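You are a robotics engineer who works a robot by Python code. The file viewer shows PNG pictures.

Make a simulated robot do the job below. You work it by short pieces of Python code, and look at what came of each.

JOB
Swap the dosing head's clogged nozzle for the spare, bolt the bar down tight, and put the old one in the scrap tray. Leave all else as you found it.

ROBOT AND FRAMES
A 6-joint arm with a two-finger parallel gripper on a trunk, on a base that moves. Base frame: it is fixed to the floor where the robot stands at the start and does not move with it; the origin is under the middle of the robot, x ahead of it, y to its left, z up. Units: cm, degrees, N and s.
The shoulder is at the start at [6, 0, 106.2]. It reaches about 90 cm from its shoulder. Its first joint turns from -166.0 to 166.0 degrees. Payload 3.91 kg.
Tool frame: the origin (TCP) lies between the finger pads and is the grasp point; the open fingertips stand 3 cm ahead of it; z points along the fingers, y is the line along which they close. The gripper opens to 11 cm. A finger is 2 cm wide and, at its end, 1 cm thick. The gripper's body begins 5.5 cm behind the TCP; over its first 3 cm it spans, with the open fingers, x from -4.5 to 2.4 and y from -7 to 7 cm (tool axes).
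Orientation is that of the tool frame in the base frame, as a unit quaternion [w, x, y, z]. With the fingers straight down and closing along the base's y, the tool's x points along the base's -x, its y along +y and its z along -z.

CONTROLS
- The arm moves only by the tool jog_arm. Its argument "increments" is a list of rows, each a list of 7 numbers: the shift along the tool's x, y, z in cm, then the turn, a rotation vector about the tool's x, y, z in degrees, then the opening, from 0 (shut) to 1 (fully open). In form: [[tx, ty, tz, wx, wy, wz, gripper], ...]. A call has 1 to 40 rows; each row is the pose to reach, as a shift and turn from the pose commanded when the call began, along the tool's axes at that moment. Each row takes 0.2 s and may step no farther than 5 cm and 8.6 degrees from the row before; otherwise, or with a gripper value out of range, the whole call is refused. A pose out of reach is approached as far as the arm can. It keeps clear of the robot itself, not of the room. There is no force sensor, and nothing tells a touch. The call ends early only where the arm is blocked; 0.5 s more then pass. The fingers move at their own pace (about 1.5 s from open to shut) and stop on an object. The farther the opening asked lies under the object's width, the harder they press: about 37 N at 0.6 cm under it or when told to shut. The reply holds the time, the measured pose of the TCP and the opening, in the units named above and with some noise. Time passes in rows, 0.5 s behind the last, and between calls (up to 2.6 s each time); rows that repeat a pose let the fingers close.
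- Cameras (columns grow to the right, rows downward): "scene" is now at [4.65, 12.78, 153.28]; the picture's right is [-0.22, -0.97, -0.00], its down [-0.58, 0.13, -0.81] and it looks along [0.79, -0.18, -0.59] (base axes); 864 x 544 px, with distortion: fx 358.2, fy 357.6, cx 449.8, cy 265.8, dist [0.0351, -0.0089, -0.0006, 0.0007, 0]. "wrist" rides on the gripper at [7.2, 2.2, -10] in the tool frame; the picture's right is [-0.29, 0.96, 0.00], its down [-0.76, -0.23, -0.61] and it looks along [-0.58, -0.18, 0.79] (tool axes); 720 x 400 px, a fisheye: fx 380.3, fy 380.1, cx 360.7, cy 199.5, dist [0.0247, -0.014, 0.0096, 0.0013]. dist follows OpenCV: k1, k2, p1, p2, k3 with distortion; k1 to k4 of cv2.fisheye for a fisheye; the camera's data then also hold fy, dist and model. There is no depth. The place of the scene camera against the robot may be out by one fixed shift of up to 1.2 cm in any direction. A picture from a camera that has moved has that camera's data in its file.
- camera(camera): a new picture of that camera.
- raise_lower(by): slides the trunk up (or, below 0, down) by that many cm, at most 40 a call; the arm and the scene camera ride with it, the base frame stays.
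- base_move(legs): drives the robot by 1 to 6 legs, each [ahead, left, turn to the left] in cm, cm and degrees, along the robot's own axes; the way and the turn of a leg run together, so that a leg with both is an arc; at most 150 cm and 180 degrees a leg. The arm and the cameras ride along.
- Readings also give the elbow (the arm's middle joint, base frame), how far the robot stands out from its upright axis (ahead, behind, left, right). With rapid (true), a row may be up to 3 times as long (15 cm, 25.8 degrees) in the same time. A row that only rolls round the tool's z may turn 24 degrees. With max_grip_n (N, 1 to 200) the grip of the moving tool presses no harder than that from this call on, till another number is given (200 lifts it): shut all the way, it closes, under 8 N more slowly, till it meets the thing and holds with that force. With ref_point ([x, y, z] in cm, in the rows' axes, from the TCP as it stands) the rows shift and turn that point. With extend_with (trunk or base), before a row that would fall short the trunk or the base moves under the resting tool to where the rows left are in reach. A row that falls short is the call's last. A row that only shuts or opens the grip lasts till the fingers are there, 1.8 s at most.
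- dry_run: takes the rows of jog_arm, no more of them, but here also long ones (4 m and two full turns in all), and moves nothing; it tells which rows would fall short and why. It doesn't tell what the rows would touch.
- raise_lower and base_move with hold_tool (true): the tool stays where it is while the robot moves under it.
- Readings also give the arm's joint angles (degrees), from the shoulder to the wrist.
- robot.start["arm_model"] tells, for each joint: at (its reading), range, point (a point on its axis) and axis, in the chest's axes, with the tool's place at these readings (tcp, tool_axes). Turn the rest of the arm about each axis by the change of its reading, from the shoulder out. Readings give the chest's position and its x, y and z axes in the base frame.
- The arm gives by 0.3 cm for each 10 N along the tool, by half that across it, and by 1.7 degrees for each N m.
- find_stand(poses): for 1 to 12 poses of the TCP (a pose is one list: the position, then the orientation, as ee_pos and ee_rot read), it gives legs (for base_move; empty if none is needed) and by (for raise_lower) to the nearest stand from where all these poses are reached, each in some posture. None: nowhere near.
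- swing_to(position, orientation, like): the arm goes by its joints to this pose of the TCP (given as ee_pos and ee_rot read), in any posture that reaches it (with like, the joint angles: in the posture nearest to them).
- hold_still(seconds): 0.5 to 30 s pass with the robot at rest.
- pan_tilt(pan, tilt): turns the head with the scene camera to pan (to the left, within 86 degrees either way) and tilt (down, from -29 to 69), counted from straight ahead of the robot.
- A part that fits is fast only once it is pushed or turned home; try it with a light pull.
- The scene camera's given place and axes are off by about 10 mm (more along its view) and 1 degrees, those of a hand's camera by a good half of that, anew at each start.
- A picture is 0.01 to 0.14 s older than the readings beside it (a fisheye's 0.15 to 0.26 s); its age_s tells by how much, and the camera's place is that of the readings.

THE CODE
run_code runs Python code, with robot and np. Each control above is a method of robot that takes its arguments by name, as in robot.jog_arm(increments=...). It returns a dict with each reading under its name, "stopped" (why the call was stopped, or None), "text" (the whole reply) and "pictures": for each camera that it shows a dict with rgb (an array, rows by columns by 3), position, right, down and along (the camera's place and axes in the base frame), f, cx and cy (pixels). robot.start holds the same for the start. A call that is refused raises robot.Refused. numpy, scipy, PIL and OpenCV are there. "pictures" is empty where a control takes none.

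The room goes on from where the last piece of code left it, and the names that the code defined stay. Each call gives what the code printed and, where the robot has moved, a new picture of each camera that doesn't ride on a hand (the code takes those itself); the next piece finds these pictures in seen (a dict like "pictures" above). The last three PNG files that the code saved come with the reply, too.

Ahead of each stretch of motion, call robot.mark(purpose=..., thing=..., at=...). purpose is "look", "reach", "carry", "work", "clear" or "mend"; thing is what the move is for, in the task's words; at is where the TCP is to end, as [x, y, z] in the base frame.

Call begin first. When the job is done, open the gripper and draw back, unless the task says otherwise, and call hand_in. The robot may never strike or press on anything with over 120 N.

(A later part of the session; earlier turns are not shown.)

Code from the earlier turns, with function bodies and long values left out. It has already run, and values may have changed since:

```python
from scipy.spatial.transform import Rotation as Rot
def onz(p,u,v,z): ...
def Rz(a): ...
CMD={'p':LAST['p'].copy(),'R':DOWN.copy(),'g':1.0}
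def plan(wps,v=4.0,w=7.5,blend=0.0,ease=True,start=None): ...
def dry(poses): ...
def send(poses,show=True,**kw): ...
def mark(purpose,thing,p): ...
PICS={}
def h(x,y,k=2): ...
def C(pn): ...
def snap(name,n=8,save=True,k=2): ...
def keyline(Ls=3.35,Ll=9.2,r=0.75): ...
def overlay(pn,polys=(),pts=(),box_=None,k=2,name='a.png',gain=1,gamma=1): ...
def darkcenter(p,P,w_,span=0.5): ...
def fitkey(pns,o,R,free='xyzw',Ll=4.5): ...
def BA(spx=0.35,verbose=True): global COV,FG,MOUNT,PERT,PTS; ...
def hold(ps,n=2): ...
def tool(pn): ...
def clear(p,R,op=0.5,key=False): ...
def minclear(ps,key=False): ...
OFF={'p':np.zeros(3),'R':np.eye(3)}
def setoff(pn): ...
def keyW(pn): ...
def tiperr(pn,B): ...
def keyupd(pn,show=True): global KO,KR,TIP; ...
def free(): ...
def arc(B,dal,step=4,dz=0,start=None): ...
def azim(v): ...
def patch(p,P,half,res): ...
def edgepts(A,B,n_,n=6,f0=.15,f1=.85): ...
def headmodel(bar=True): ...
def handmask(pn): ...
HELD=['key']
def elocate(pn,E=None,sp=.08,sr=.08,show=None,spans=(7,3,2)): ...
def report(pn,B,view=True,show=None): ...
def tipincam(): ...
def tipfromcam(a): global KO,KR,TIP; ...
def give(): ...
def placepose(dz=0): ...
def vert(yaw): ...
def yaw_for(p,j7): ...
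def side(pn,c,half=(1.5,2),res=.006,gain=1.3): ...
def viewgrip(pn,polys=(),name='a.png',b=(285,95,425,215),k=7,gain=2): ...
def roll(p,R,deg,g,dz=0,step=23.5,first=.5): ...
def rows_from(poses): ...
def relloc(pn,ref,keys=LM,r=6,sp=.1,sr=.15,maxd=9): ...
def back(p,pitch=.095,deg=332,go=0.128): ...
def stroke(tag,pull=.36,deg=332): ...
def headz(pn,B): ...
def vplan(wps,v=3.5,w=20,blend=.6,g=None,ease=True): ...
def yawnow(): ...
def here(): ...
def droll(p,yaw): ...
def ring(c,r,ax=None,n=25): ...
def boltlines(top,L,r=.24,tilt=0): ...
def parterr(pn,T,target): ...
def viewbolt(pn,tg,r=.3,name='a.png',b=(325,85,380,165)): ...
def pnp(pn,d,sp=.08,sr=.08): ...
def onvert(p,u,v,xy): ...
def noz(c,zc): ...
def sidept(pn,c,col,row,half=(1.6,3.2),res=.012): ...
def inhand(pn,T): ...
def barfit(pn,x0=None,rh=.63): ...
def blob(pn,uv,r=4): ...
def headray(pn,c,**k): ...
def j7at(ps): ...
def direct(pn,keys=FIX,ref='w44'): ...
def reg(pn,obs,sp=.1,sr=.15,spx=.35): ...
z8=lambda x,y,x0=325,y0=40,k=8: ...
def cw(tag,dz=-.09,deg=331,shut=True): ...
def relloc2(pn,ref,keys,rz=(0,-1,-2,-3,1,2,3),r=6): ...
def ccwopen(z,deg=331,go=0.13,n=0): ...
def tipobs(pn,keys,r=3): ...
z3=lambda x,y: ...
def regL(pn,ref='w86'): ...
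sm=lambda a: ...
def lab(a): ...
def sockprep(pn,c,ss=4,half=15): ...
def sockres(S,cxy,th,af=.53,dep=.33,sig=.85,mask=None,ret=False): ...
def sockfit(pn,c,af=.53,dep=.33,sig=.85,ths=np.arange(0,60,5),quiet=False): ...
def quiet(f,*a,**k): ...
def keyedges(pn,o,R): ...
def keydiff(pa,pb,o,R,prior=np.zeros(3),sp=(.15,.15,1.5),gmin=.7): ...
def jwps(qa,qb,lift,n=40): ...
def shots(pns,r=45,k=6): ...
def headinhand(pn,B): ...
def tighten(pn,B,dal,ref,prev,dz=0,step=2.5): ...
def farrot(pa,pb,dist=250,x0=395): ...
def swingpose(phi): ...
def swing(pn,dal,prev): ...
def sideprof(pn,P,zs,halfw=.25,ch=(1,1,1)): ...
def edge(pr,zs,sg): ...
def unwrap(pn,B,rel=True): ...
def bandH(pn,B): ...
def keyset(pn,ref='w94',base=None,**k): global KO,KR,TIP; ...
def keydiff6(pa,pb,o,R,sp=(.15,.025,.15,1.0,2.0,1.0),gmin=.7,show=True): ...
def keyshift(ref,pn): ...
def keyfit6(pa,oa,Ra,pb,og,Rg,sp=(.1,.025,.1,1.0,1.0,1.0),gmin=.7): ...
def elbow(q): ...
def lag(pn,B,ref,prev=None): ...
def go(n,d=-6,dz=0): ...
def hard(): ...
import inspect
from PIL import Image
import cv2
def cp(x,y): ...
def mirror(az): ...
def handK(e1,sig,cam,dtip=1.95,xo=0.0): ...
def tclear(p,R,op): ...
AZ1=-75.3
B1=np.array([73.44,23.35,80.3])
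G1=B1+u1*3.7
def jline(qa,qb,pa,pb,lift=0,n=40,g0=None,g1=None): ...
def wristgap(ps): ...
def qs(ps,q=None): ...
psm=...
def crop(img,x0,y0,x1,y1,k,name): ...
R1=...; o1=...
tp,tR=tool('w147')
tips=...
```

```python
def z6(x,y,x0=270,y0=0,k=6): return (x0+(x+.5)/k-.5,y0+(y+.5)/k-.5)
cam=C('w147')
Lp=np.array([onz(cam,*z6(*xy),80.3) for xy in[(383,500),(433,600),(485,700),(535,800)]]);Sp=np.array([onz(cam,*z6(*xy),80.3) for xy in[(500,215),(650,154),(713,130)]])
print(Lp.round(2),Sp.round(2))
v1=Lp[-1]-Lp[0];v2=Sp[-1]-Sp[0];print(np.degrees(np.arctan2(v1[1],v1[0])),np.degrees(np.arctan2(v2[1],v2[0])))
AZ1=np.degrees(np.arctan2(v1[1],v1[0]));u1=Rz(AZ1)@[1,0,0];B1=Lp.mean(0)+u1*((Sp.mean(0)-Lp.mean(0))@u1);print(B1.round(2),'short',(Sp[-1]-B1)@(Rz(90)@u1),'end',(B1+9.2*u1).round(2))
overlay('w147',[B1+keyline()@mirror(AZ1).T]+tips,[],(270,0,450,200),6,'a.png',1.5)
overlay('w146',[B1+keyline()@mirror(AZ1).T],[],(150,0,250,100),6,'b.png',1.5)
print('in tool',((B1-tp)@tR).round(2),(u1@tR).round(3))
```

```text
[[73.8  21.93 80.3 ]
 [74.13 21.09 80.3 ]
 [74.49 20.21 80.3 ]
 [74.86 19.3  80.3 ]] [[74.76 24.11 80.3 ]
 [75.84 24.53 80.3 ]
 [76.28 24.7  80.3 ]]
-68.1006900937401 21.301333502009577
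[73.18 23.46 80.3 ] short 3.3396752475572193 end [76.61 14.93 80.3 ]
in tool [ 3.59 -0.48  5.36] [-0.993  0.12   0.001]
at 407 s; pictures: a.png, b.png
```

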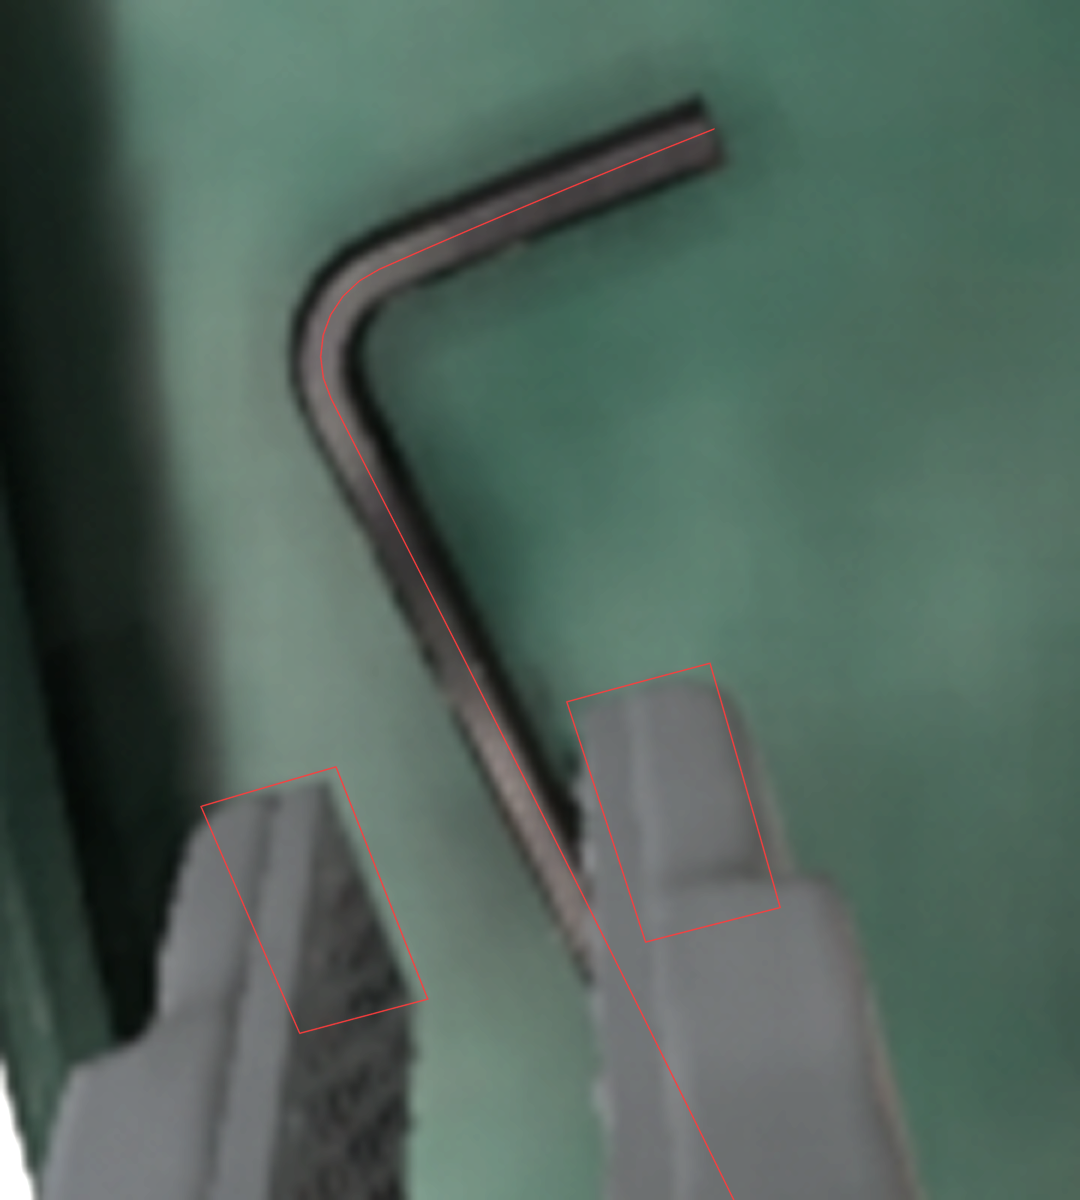

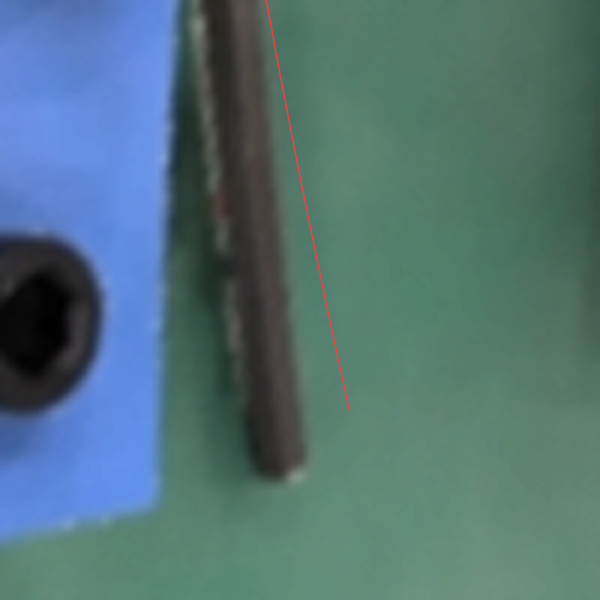

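```python
snap('w148',8,False);elocate('w148')
overlay('w148',[B1+keyline()@mirror(AZ1).T],[],(270,0,450,200),6,'a.png',1.5)
a=PICS['w147']['rgb'].astype(float);b=PICS['w148']['rgb'].astype(float)
crop(128+3*(b-a),270,0,450,200,4,'b.png')
print(tool('w146')[0],PICS['w146']['tp'],PICS['w145']['tp'])
crop(PICS['w145']['rgb']*1.5,150,0,250,100,6,'c.png')
```

```text
w148 edges 48 inl 34 pert [ 0.052  0.054  0.158 -0.022 -0.034 -0.06 ]
[72.27704707 12.6759212  91.53156931] [72.26082382 12.63060729 91.65      ] [72.26082382 12.63060729 91.65      ]
at 407 s; pictures: a.png, b.png, c.png
```

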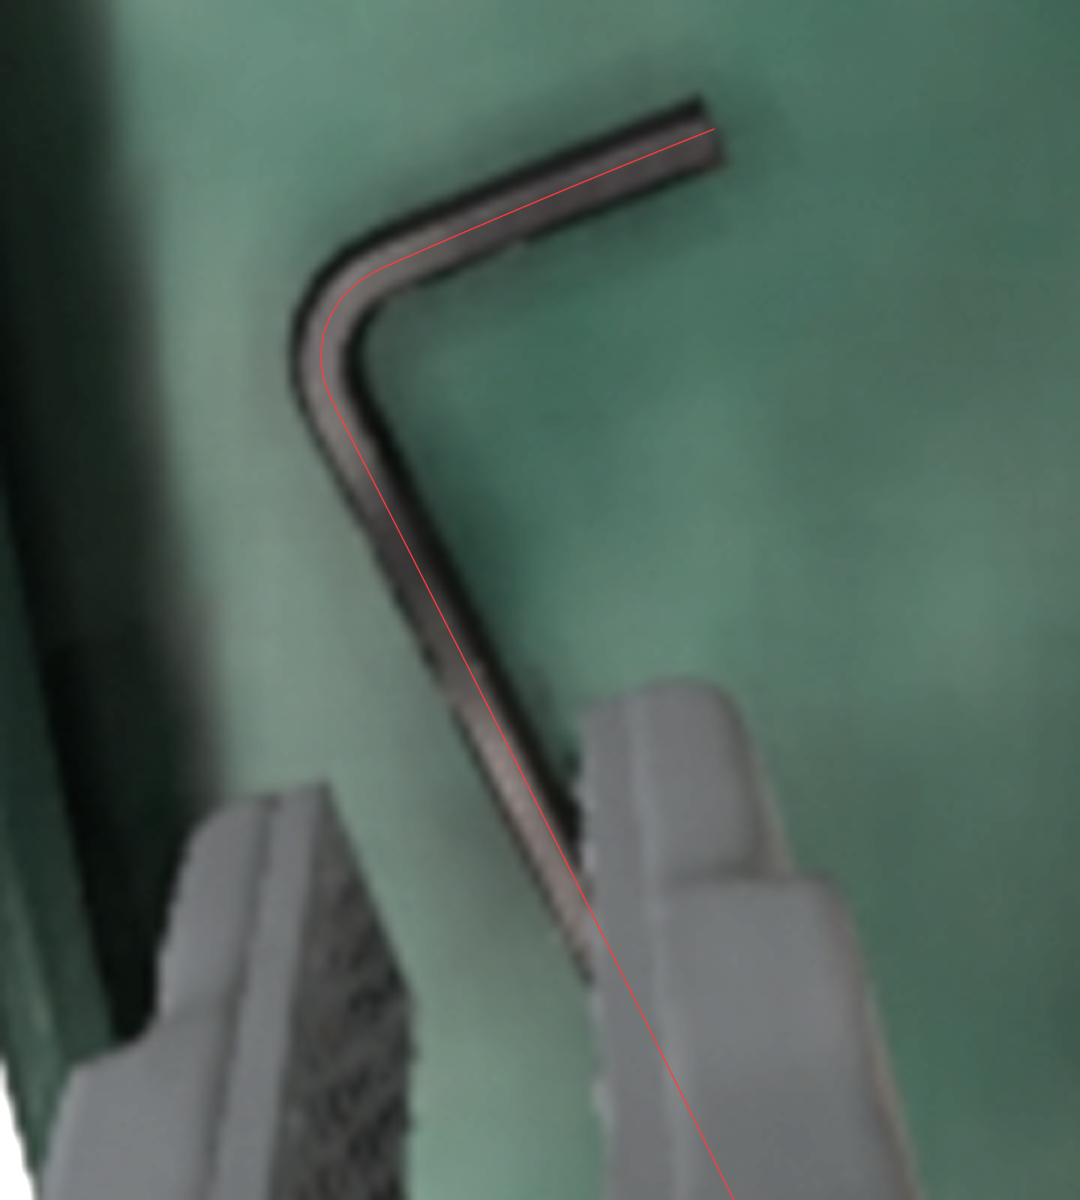

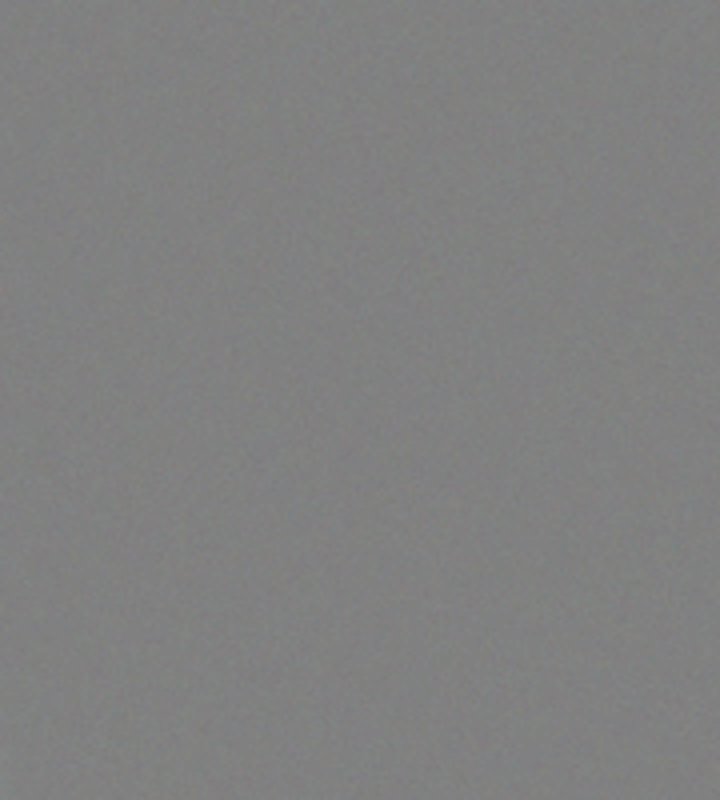

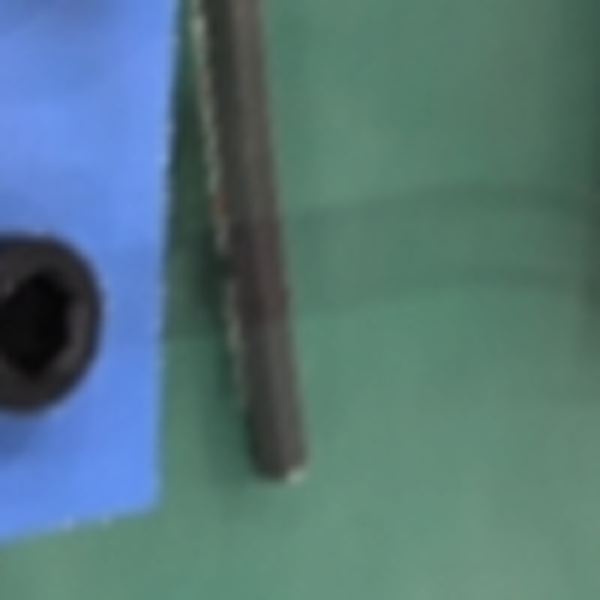

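```python
setoff('w148');OFF['p'][2]=-.06
G1=B1+u1*3.6;Rv=OFF['R']@vert(AZ1)
ps=plan([(np.array([G1[0],G1[1],84.2])+OFF['p'],Rv,.14,1.0),(np.array([G1[0],G1[1],83.05])+OFF['p'],Rv,.14,.45)],v=1,w=5,blend=.4)
print(len(ps),minclear(ps))
mark('mend','fallen hex key',[G1[0],G1[1],83.05])
send(hold(ps,2));snap('w149',8);elocate('w149');tp,tR=tool('w149');print(tp.round(2),(CMD['p']-tp).round(2))
tips=[[tp+tR@np.array(v) for v in [(-1,sg*.77,3),(1,sg*.77,3),(1,sg*1.77,3),(-1,sg*1.77,3),(-1,sg*.77,3)]] for sg in(1,-1)]
overlay('w149',[B1+keyline()@mirror(AZ1).T]+tips,[],(260,0,440,200),6,'a.png',1.5)
```

```text
off [-0.06 -0.26 -0.09] [ 0.22 -0.17 -0.11]
6 {'fing': ('table', -0.0), 'body': ('noz', 1.3), 'back': ('noz', 4.2), 'cam': ('noz', 5.1)}
t 408.4 p [74.45 19.79 83.03] dp [-0.01 -0.08  0.04] dR [-0.31  0.3  -0.24] grip 1.55 q [-2.3 62.3  0.  84.3  0.  33.6 70.5]
w149 edges 37 inl 35 pert [0.061 0.337 0.072 0.007 0.001 0.015]
[74.51 20.13 83.1 ] [-0.05 -0.26 -0.11]
at 408 s; pictures: scene, w149.png, a.png
```

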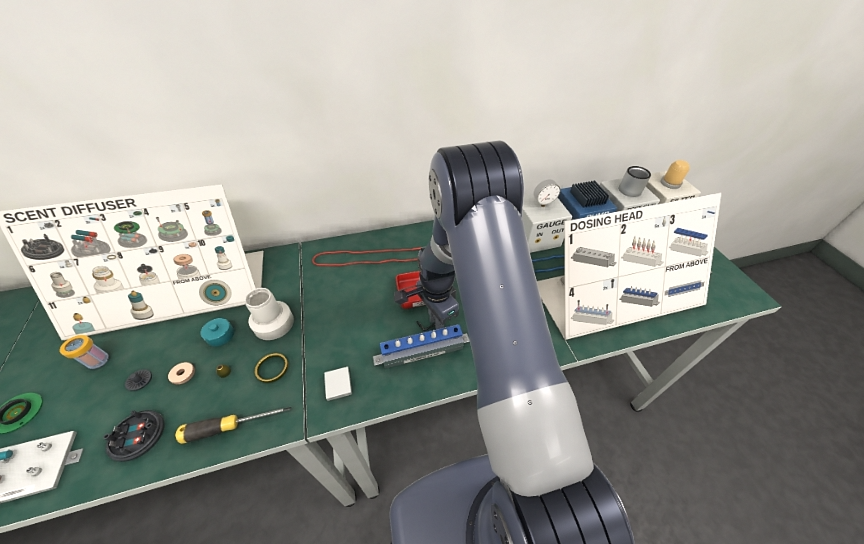

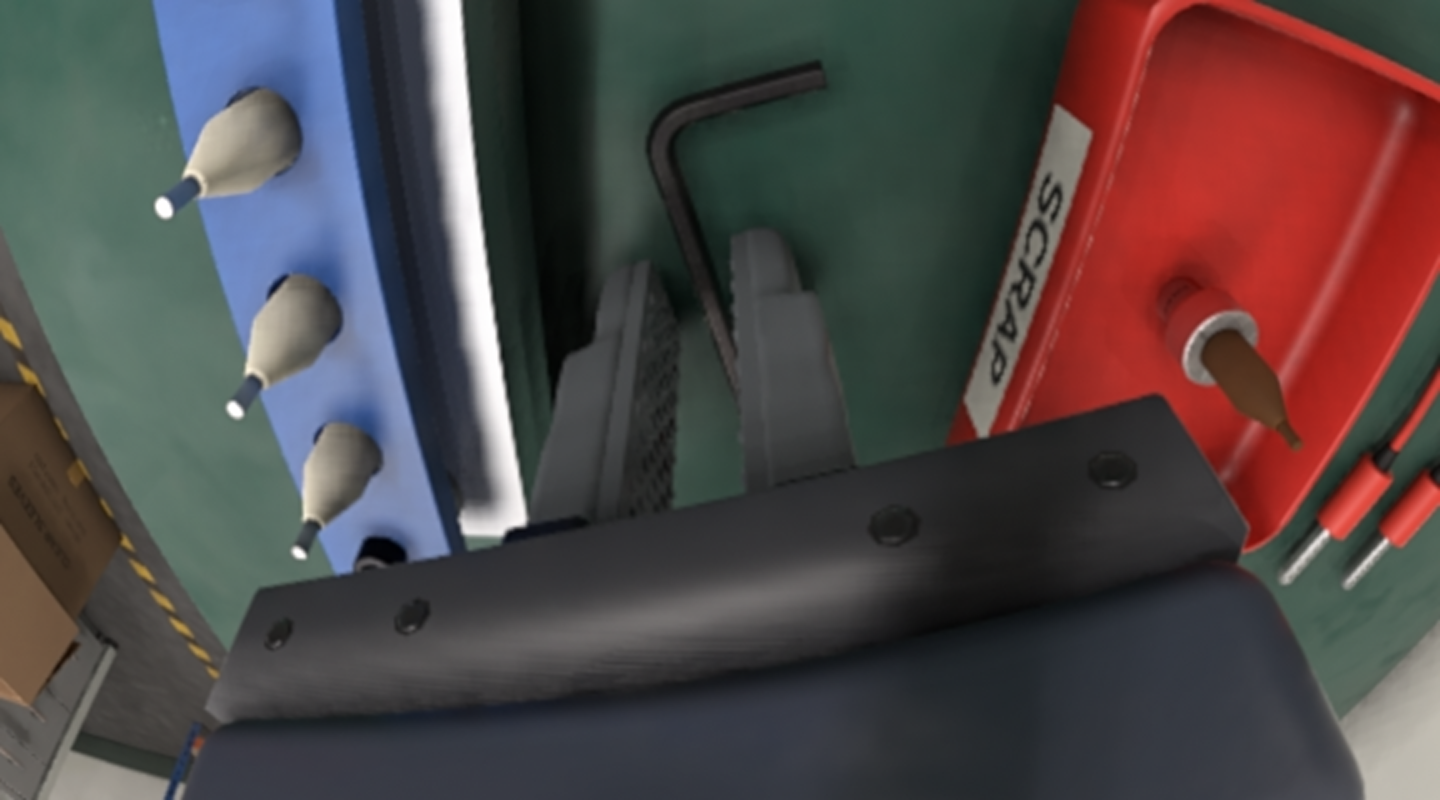

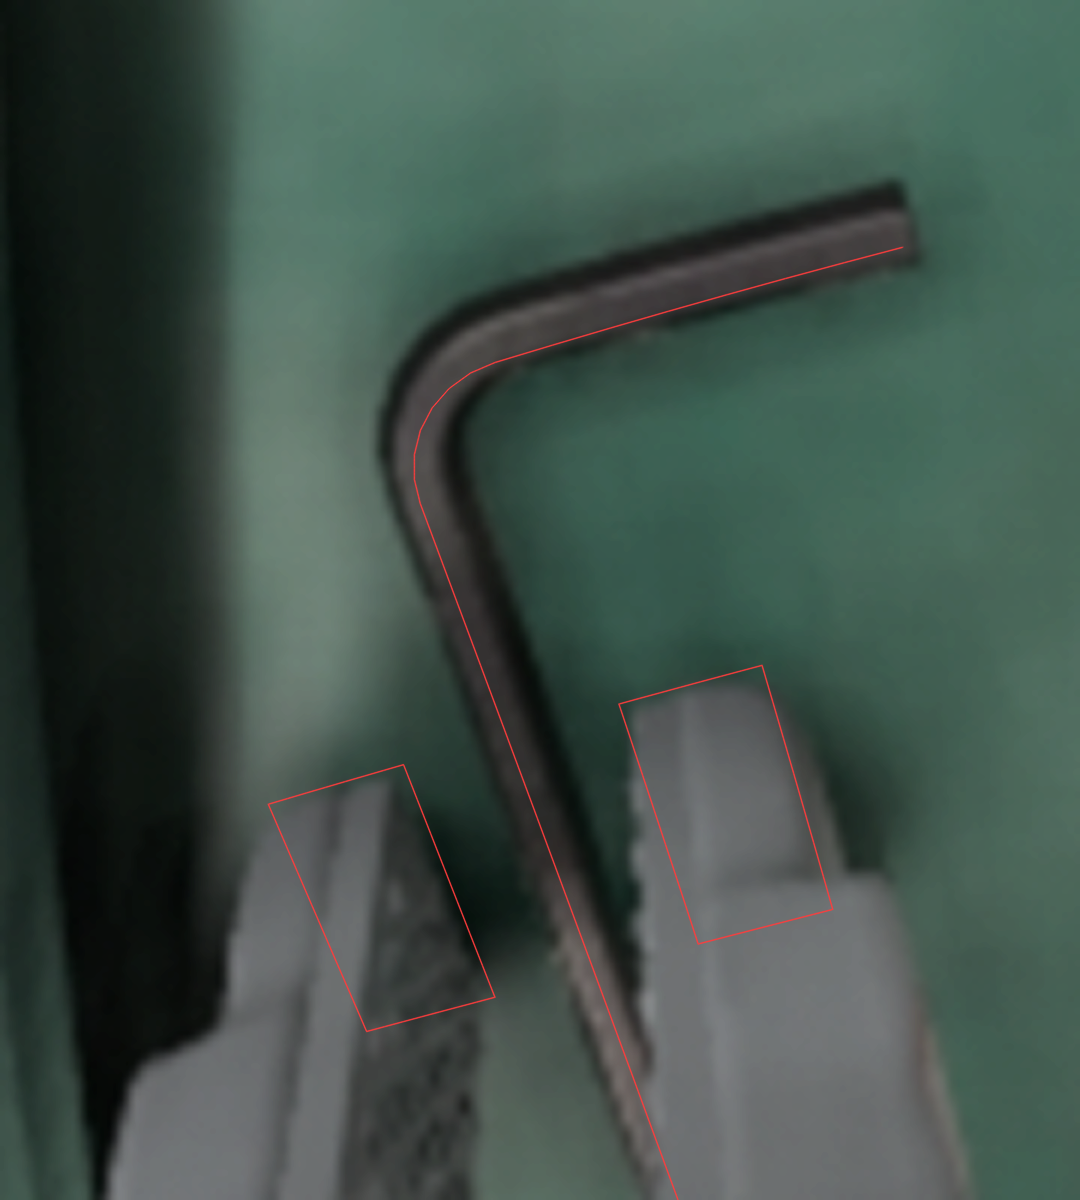

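```python
p_=CMD['p']+[0,0,-.07]
send([(p_,CMD['R'],.13),(p_,CMD['R'],0),(p_,CMD['R'],0),(p_,CMD['R'],0)],max_grip_n=20)
snap('w150',8,False);elocate('w150');tp,tR=tool('w150');print(tp.round(2),(CMD['p']-tp).round(2))
overlay('w150',[B1+keyline()@mirror(AZ1).T],[],(260,0,440,200),6,'a.png',1.5)
```

```text
t 410.2 p [74.44 19.8  83.01] dp [-0.02 -0.07  0.09] dR [0.02 0.24 0.27] grip 0.47 q [-2.2 62.3  0.  84.3  0.4 33.4 69.6]
w150 edges 39 inl 31 pert [ 0.067  0.192  0.069 -0.029 -0.    -0.028]
[74.51 19.99 83.08] [-0.05 -0.12 -0.16]
at 410 s; pictures: scene, a.png
```

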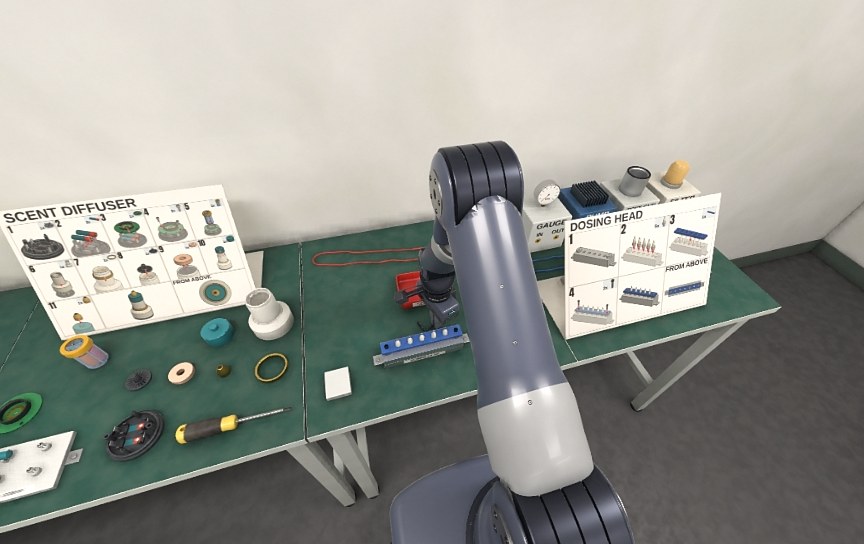

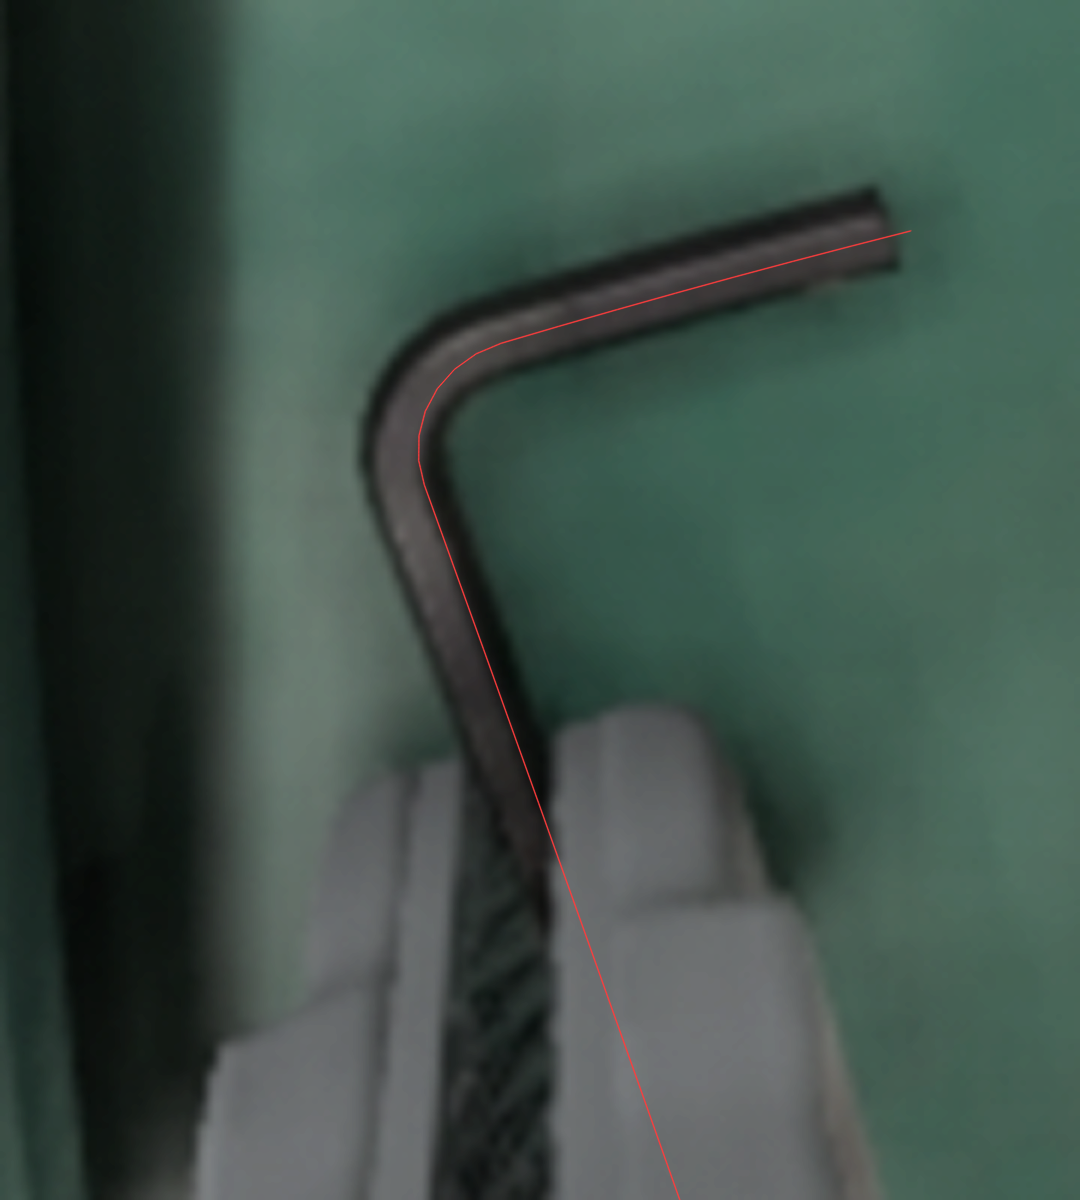

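```python
HELD[0]='key'
mark('mend','hex key, back to its block',[62.6,46.3,84.4])
ps=plan([(CMD['p']+[.15,.1,1.6],None,None)],v=.8)
send(hold(ps,2));snap('w151',8,False);elocate('w151');tp,tR=tool('w151');print(tp.round(2),(CMD['p']-tp).round(2))
KO1=np.array([3.58,0,2.78]);KR1=np.array([[-1.,0,0],[0,-1,0],[0,0,1]])
overlay('w151',[tp+tR@KO1+keyline()@(tR@KR1).T],[],(260,0,440,200),6,'a.png',1.5)
print(PTS['blkBR'],PTS['blkBL'])
```

```text
t 411.7 p [74.67 20.07 84.54] dp [0.06 0.1  0.02] dR [-0.07  0.37  0.27] grip 0.47 q [-2.4 60.3  0.  84.5  0.3 35.3 69.9]
w151 edges 50 inl 40 pert [ 0.035 -0.07   0.048 -0.005 -0.048  0.008]
[74.71 20.   84.59] [-0.09 -0.03 -0.07]
[67.29013898 42.16656317 81.36943165] [67.03982222 47.31579796 81.39716323]
at 412 s; pictures: scene, a.png
```

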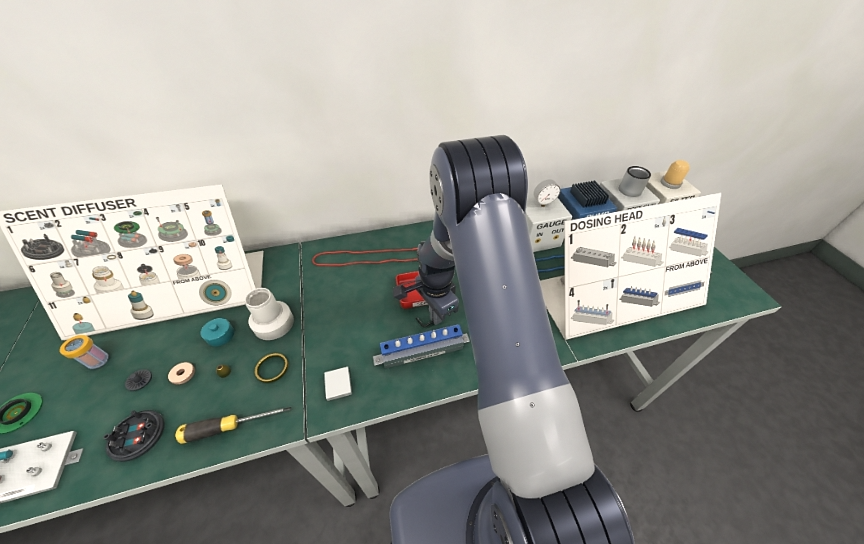

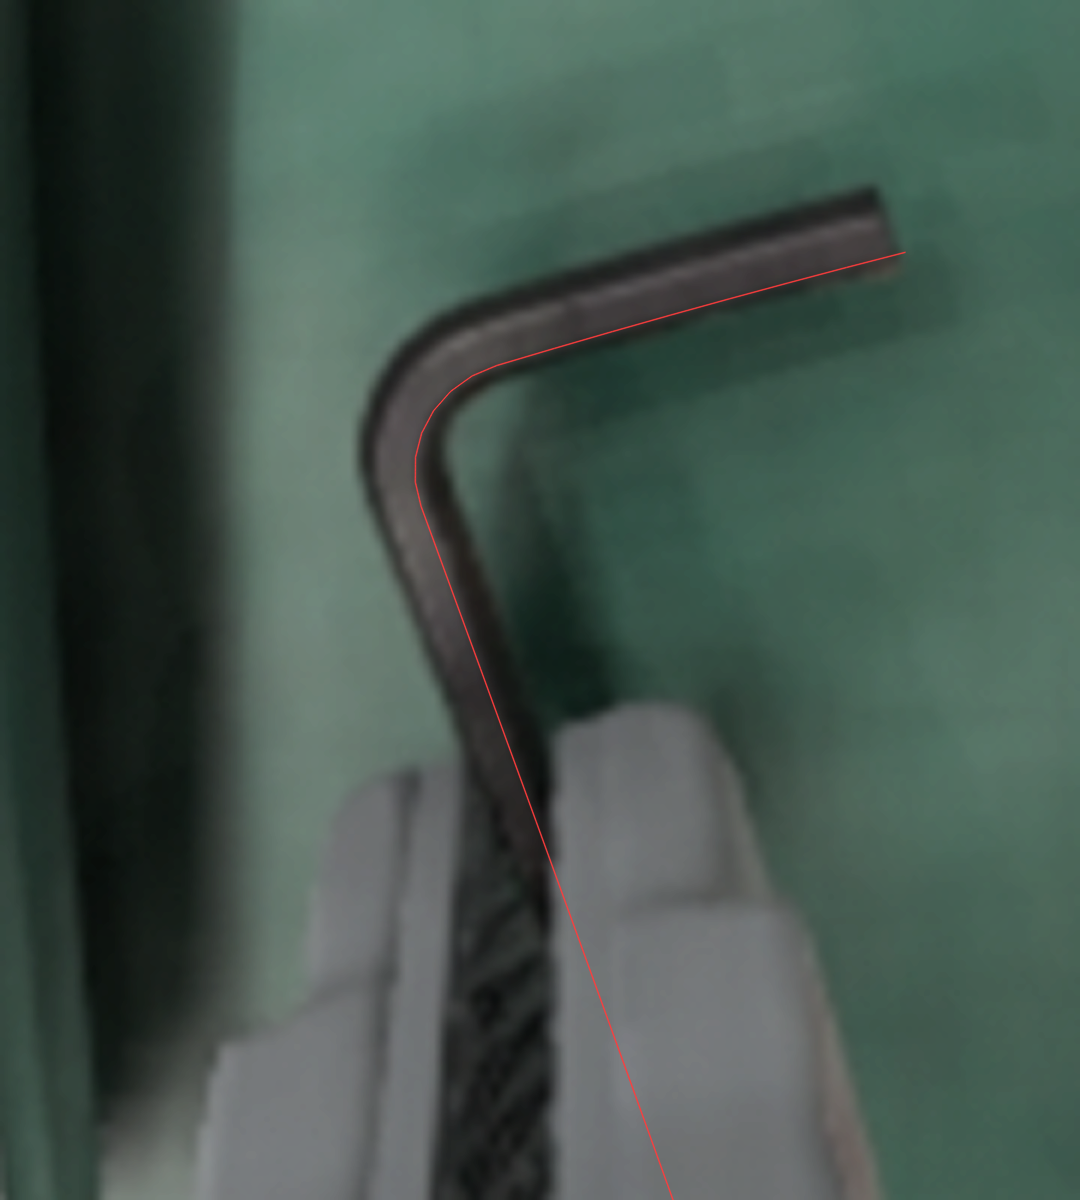

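```python
KO=np.array([3.75,0,2.78]);KR=KR1
OFF['p']=np.array([-.03,0,-.05])
wps=[((75.7,24,86.3),5,None),((75.9,31,86.8),30,None),((74.3,39,86.8),75,None),((68.5,44.8,86.5),125,None),((63.2,46.5,85.7),156,None),((62.6,46.55,85.0),158.1,None,1.2)]
ps=vplan(wps,v=2.8,w=14,blend=1.0)
print(len(ps),minclear(ps[:-5],True));print(j7at(ps).round())
for p,R,g in ps: print(p.round(1),clear(p,R,.5,True)['key'],clear(p,R,.5,True)['fing'])
try: print(dry(ps))
except Exception as e: print(e)
st=[(np.linalg.norm(ps[i+1][0]-ps[i][0]),np.degrees(Rot.from_matrix(ps[i][1].T@ps[i+1][1]).magnitude())) for i in range(len(ps)-1)];print(np.max(st,0))
```

```text
16 {'fing': ('table', 1.8), 'body': ('noz', 3.0), 'back': ('noz', 6.0), 'cam': ('noz', 6.8), 'key': ('base', 1.8)}
[-39.  58.   0.  89.   0.  32. -51.]
[74.8 20.6 84.8] ('table', 2.0) ('table', 1.8)
[75.2 22.5 85.5] ('table', 2.7) ('table', 2.5)
[75.6 25.1 86.2] ('base', 3.0) ('table', 3.2)
[75.8 27.8 86.5] ('tray', 2.5) ('base', 3.5)
[75.7 30.5 86.7] ('tray', 2.0) ('base', 3.6)
[75.4 33.1 86.7] ('base', 1.8) ('base', 3.5)
[75.  35.6 86.8] ('base', 2.3) ('base', 3.3)
[74.3 37.9 86.7] ('base', 3.5) ('base', 3.7)
[73.2 39.9 86.7] ('block', 2.9) ('table', 3.7)
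[71.7 41.6 86.6] ('block', 2.4) ('table', 3.6)
[70.1 43.2 86.5] ('block', 2.4) ('block', 2.5)
[68.2 44.6 86.4] ('block', 2.2) ('block', 2.0)
[66.1 45.6 86.1] ('block', 1.9) ('block', 1.7)
[64.  46.2 85.6] ('block', 1.5) ('block', 1.2)
[62.8 46.5 85.2] ('block', 1.0) ('block', 0.8)
[62.6 46.6 85. ] ('block', 0.8) ('block', 0.6)
every row is in reach
[ 2.75715692 13.90219675]
at 412 s; pictures: scene
```

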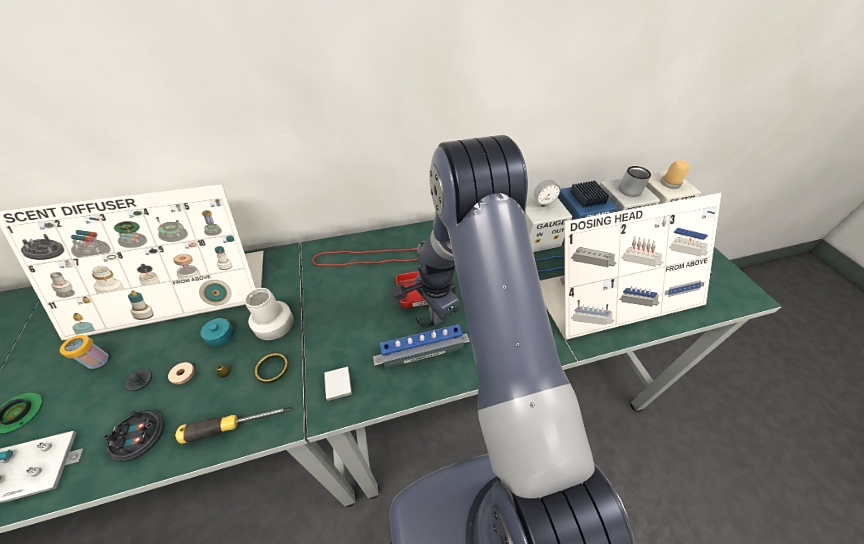

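```python
ps=vplan(wps,v=2.6,w=8.2,blend=1.2);print(len(ps),minclear(ps[:-7],True))
send(hold(ps,2));snap('w152',8);elocate('w152',show='e.png');tp,tR=tool('w152');print(tp.round(2),(CMD['p']-tp).round(2))
print((tp+tR@KO).round(2))
```

```text
23 {'fing': ('table', 1.8), 'body': ('noz', 3.0), 'back': ('noz', 5.9), 'cam': ('noz', 6.7), 'key': ('base', 1.8)}
t 417.4 p [62.56 46.47 85.01] dp [-0.01 -0.08  0.06] dR [-0.14  0.38 -0.1 ] grip 0.47 q [-39.1  58.    0.   89.3   0.2  32.8 -51.1]
w152 edges 10 inl 10 pert [-0.019  0.013 -0.006 -0.002  0.006 -0.015]
[62.55 46.48 85.  ] [ 0.02  0.07 -0.05]
[62.52 42.73 82.22]
at 417 s; pictures: scene, w152.png, e.png
```

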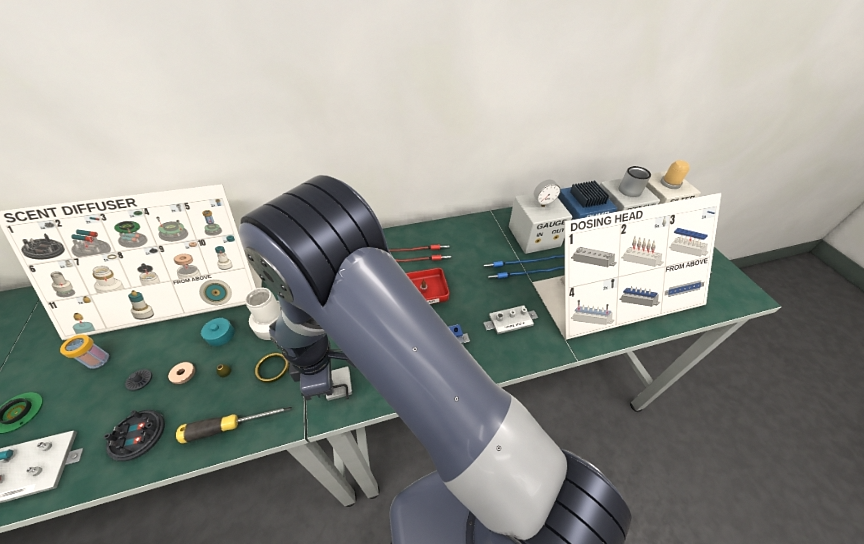

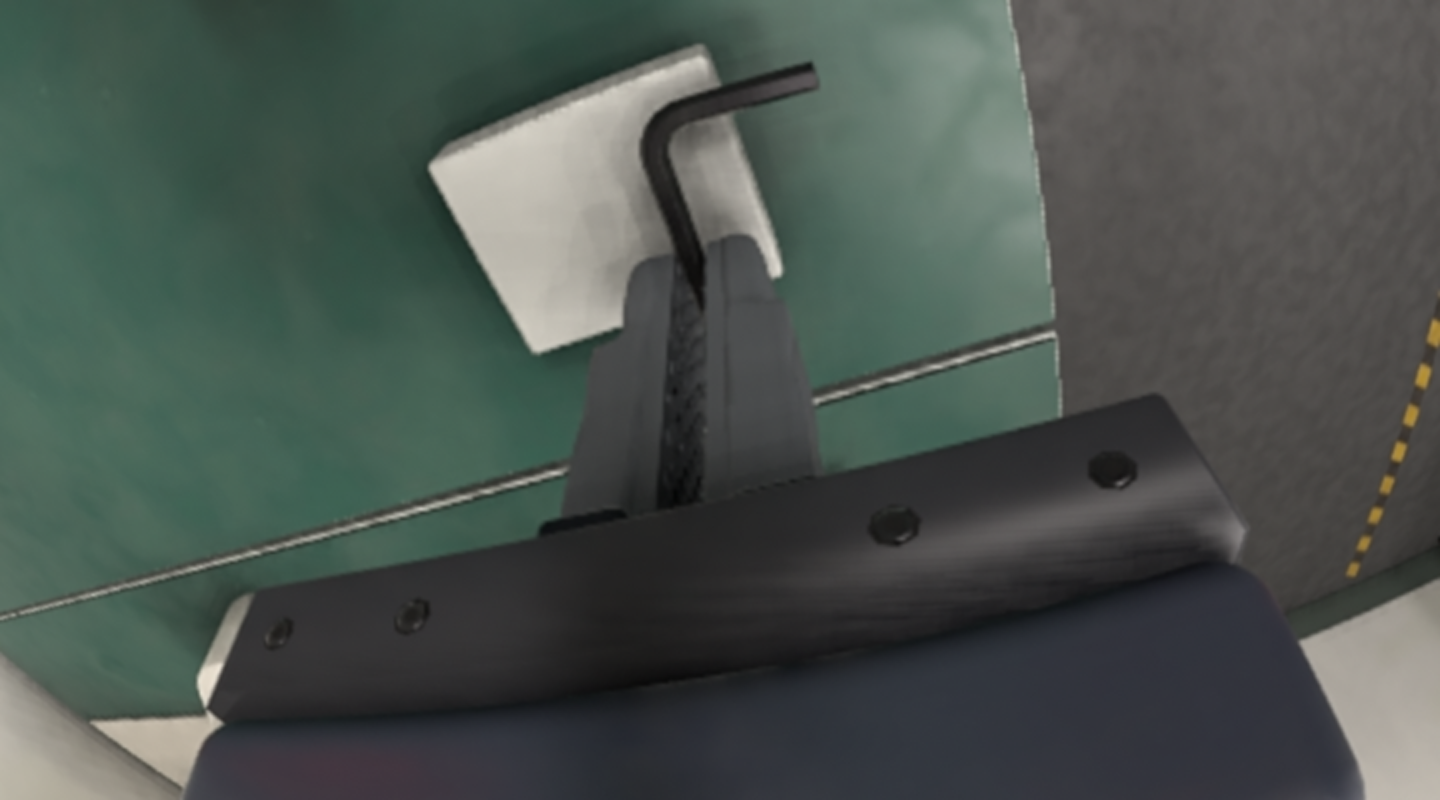

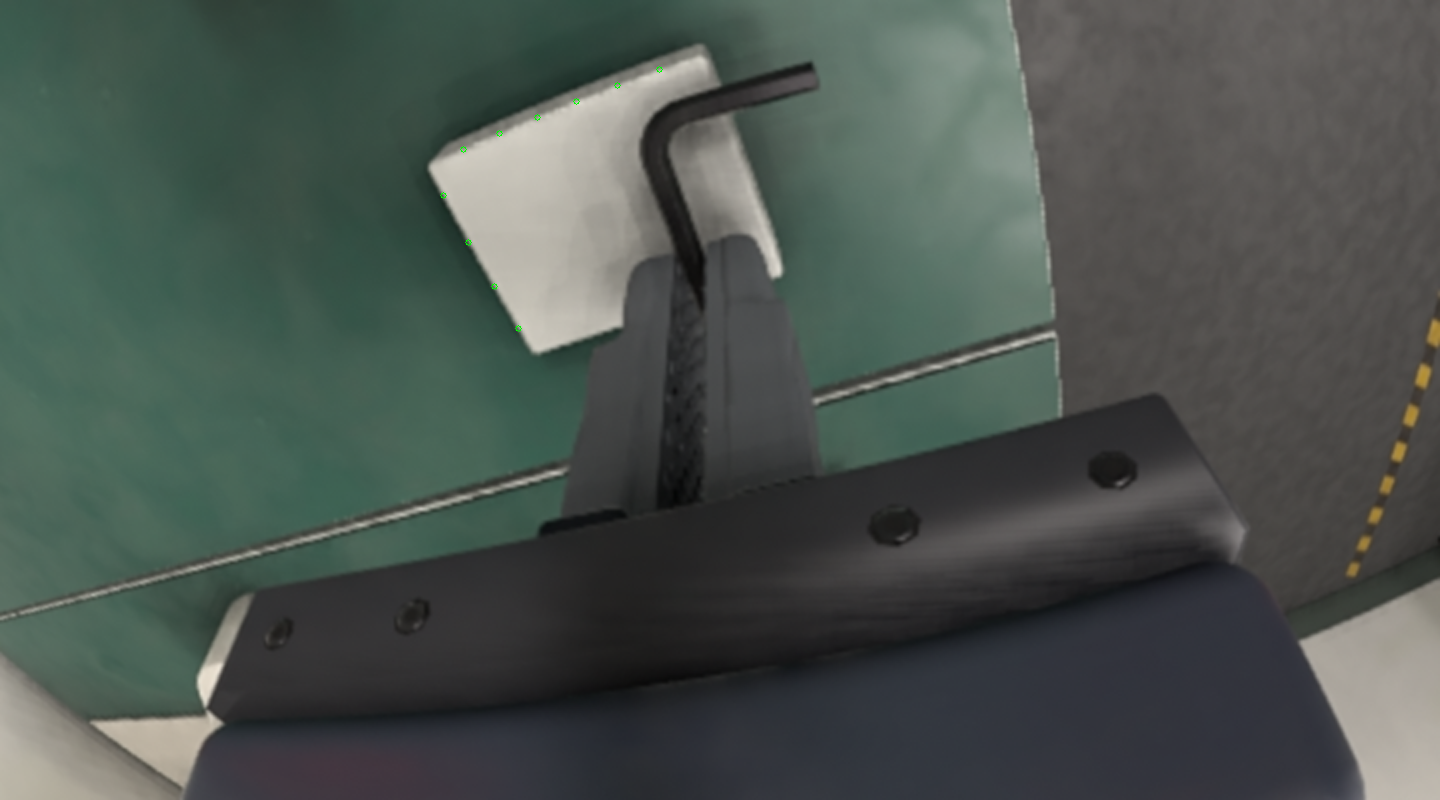

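```python
cam=C('w152')
for xy in[(708,57),(783,270),(430,167),(535,354)]: print(onz(cam,*h(*xy),81.38).round(2))
print('edge',onz(cam,*h(1012,20),80.06).round(2),onz(cam,*h(1056,330),80.06).round(2))
p_=CMD['p']+[0,-.03,-.6]
ps=plan([(p_,None,None)],v=.35)
send(hold(ps,1)+[(p_,CMD['R'],.13)]*2);HELD[0]=None
snap('w153',8);elocate('w153');tp,tR=tool('w153');print(tp.round(2),(CMD['p']-tp).round(2))
```

```text
[61.05 42.03 81.38]
[60.89 46.97 81.38]
[67.2  42.25 81.38]
[67.02 47.34 81.38]
edge [54.65 43.09 80.06] [54.31 51.47 80.06]
t 419.1 p [62.47 46.45 84.41] dp [-0.1  -0.07  0.06] dR [ 0.22  0.36 -0.1 ] grip 1.4 q [-39.   58.7   0.   89.4   0.7  31.6 -51.6]
w153 edges 10 inl 10 pert [ 0.12  -0.027  0.014 -0.005  0.001 -0.012]
[62.59 46.43 84.42] [-0.02  0.09 -0.07]
at 419 s; pictures: scene, w153.png
```

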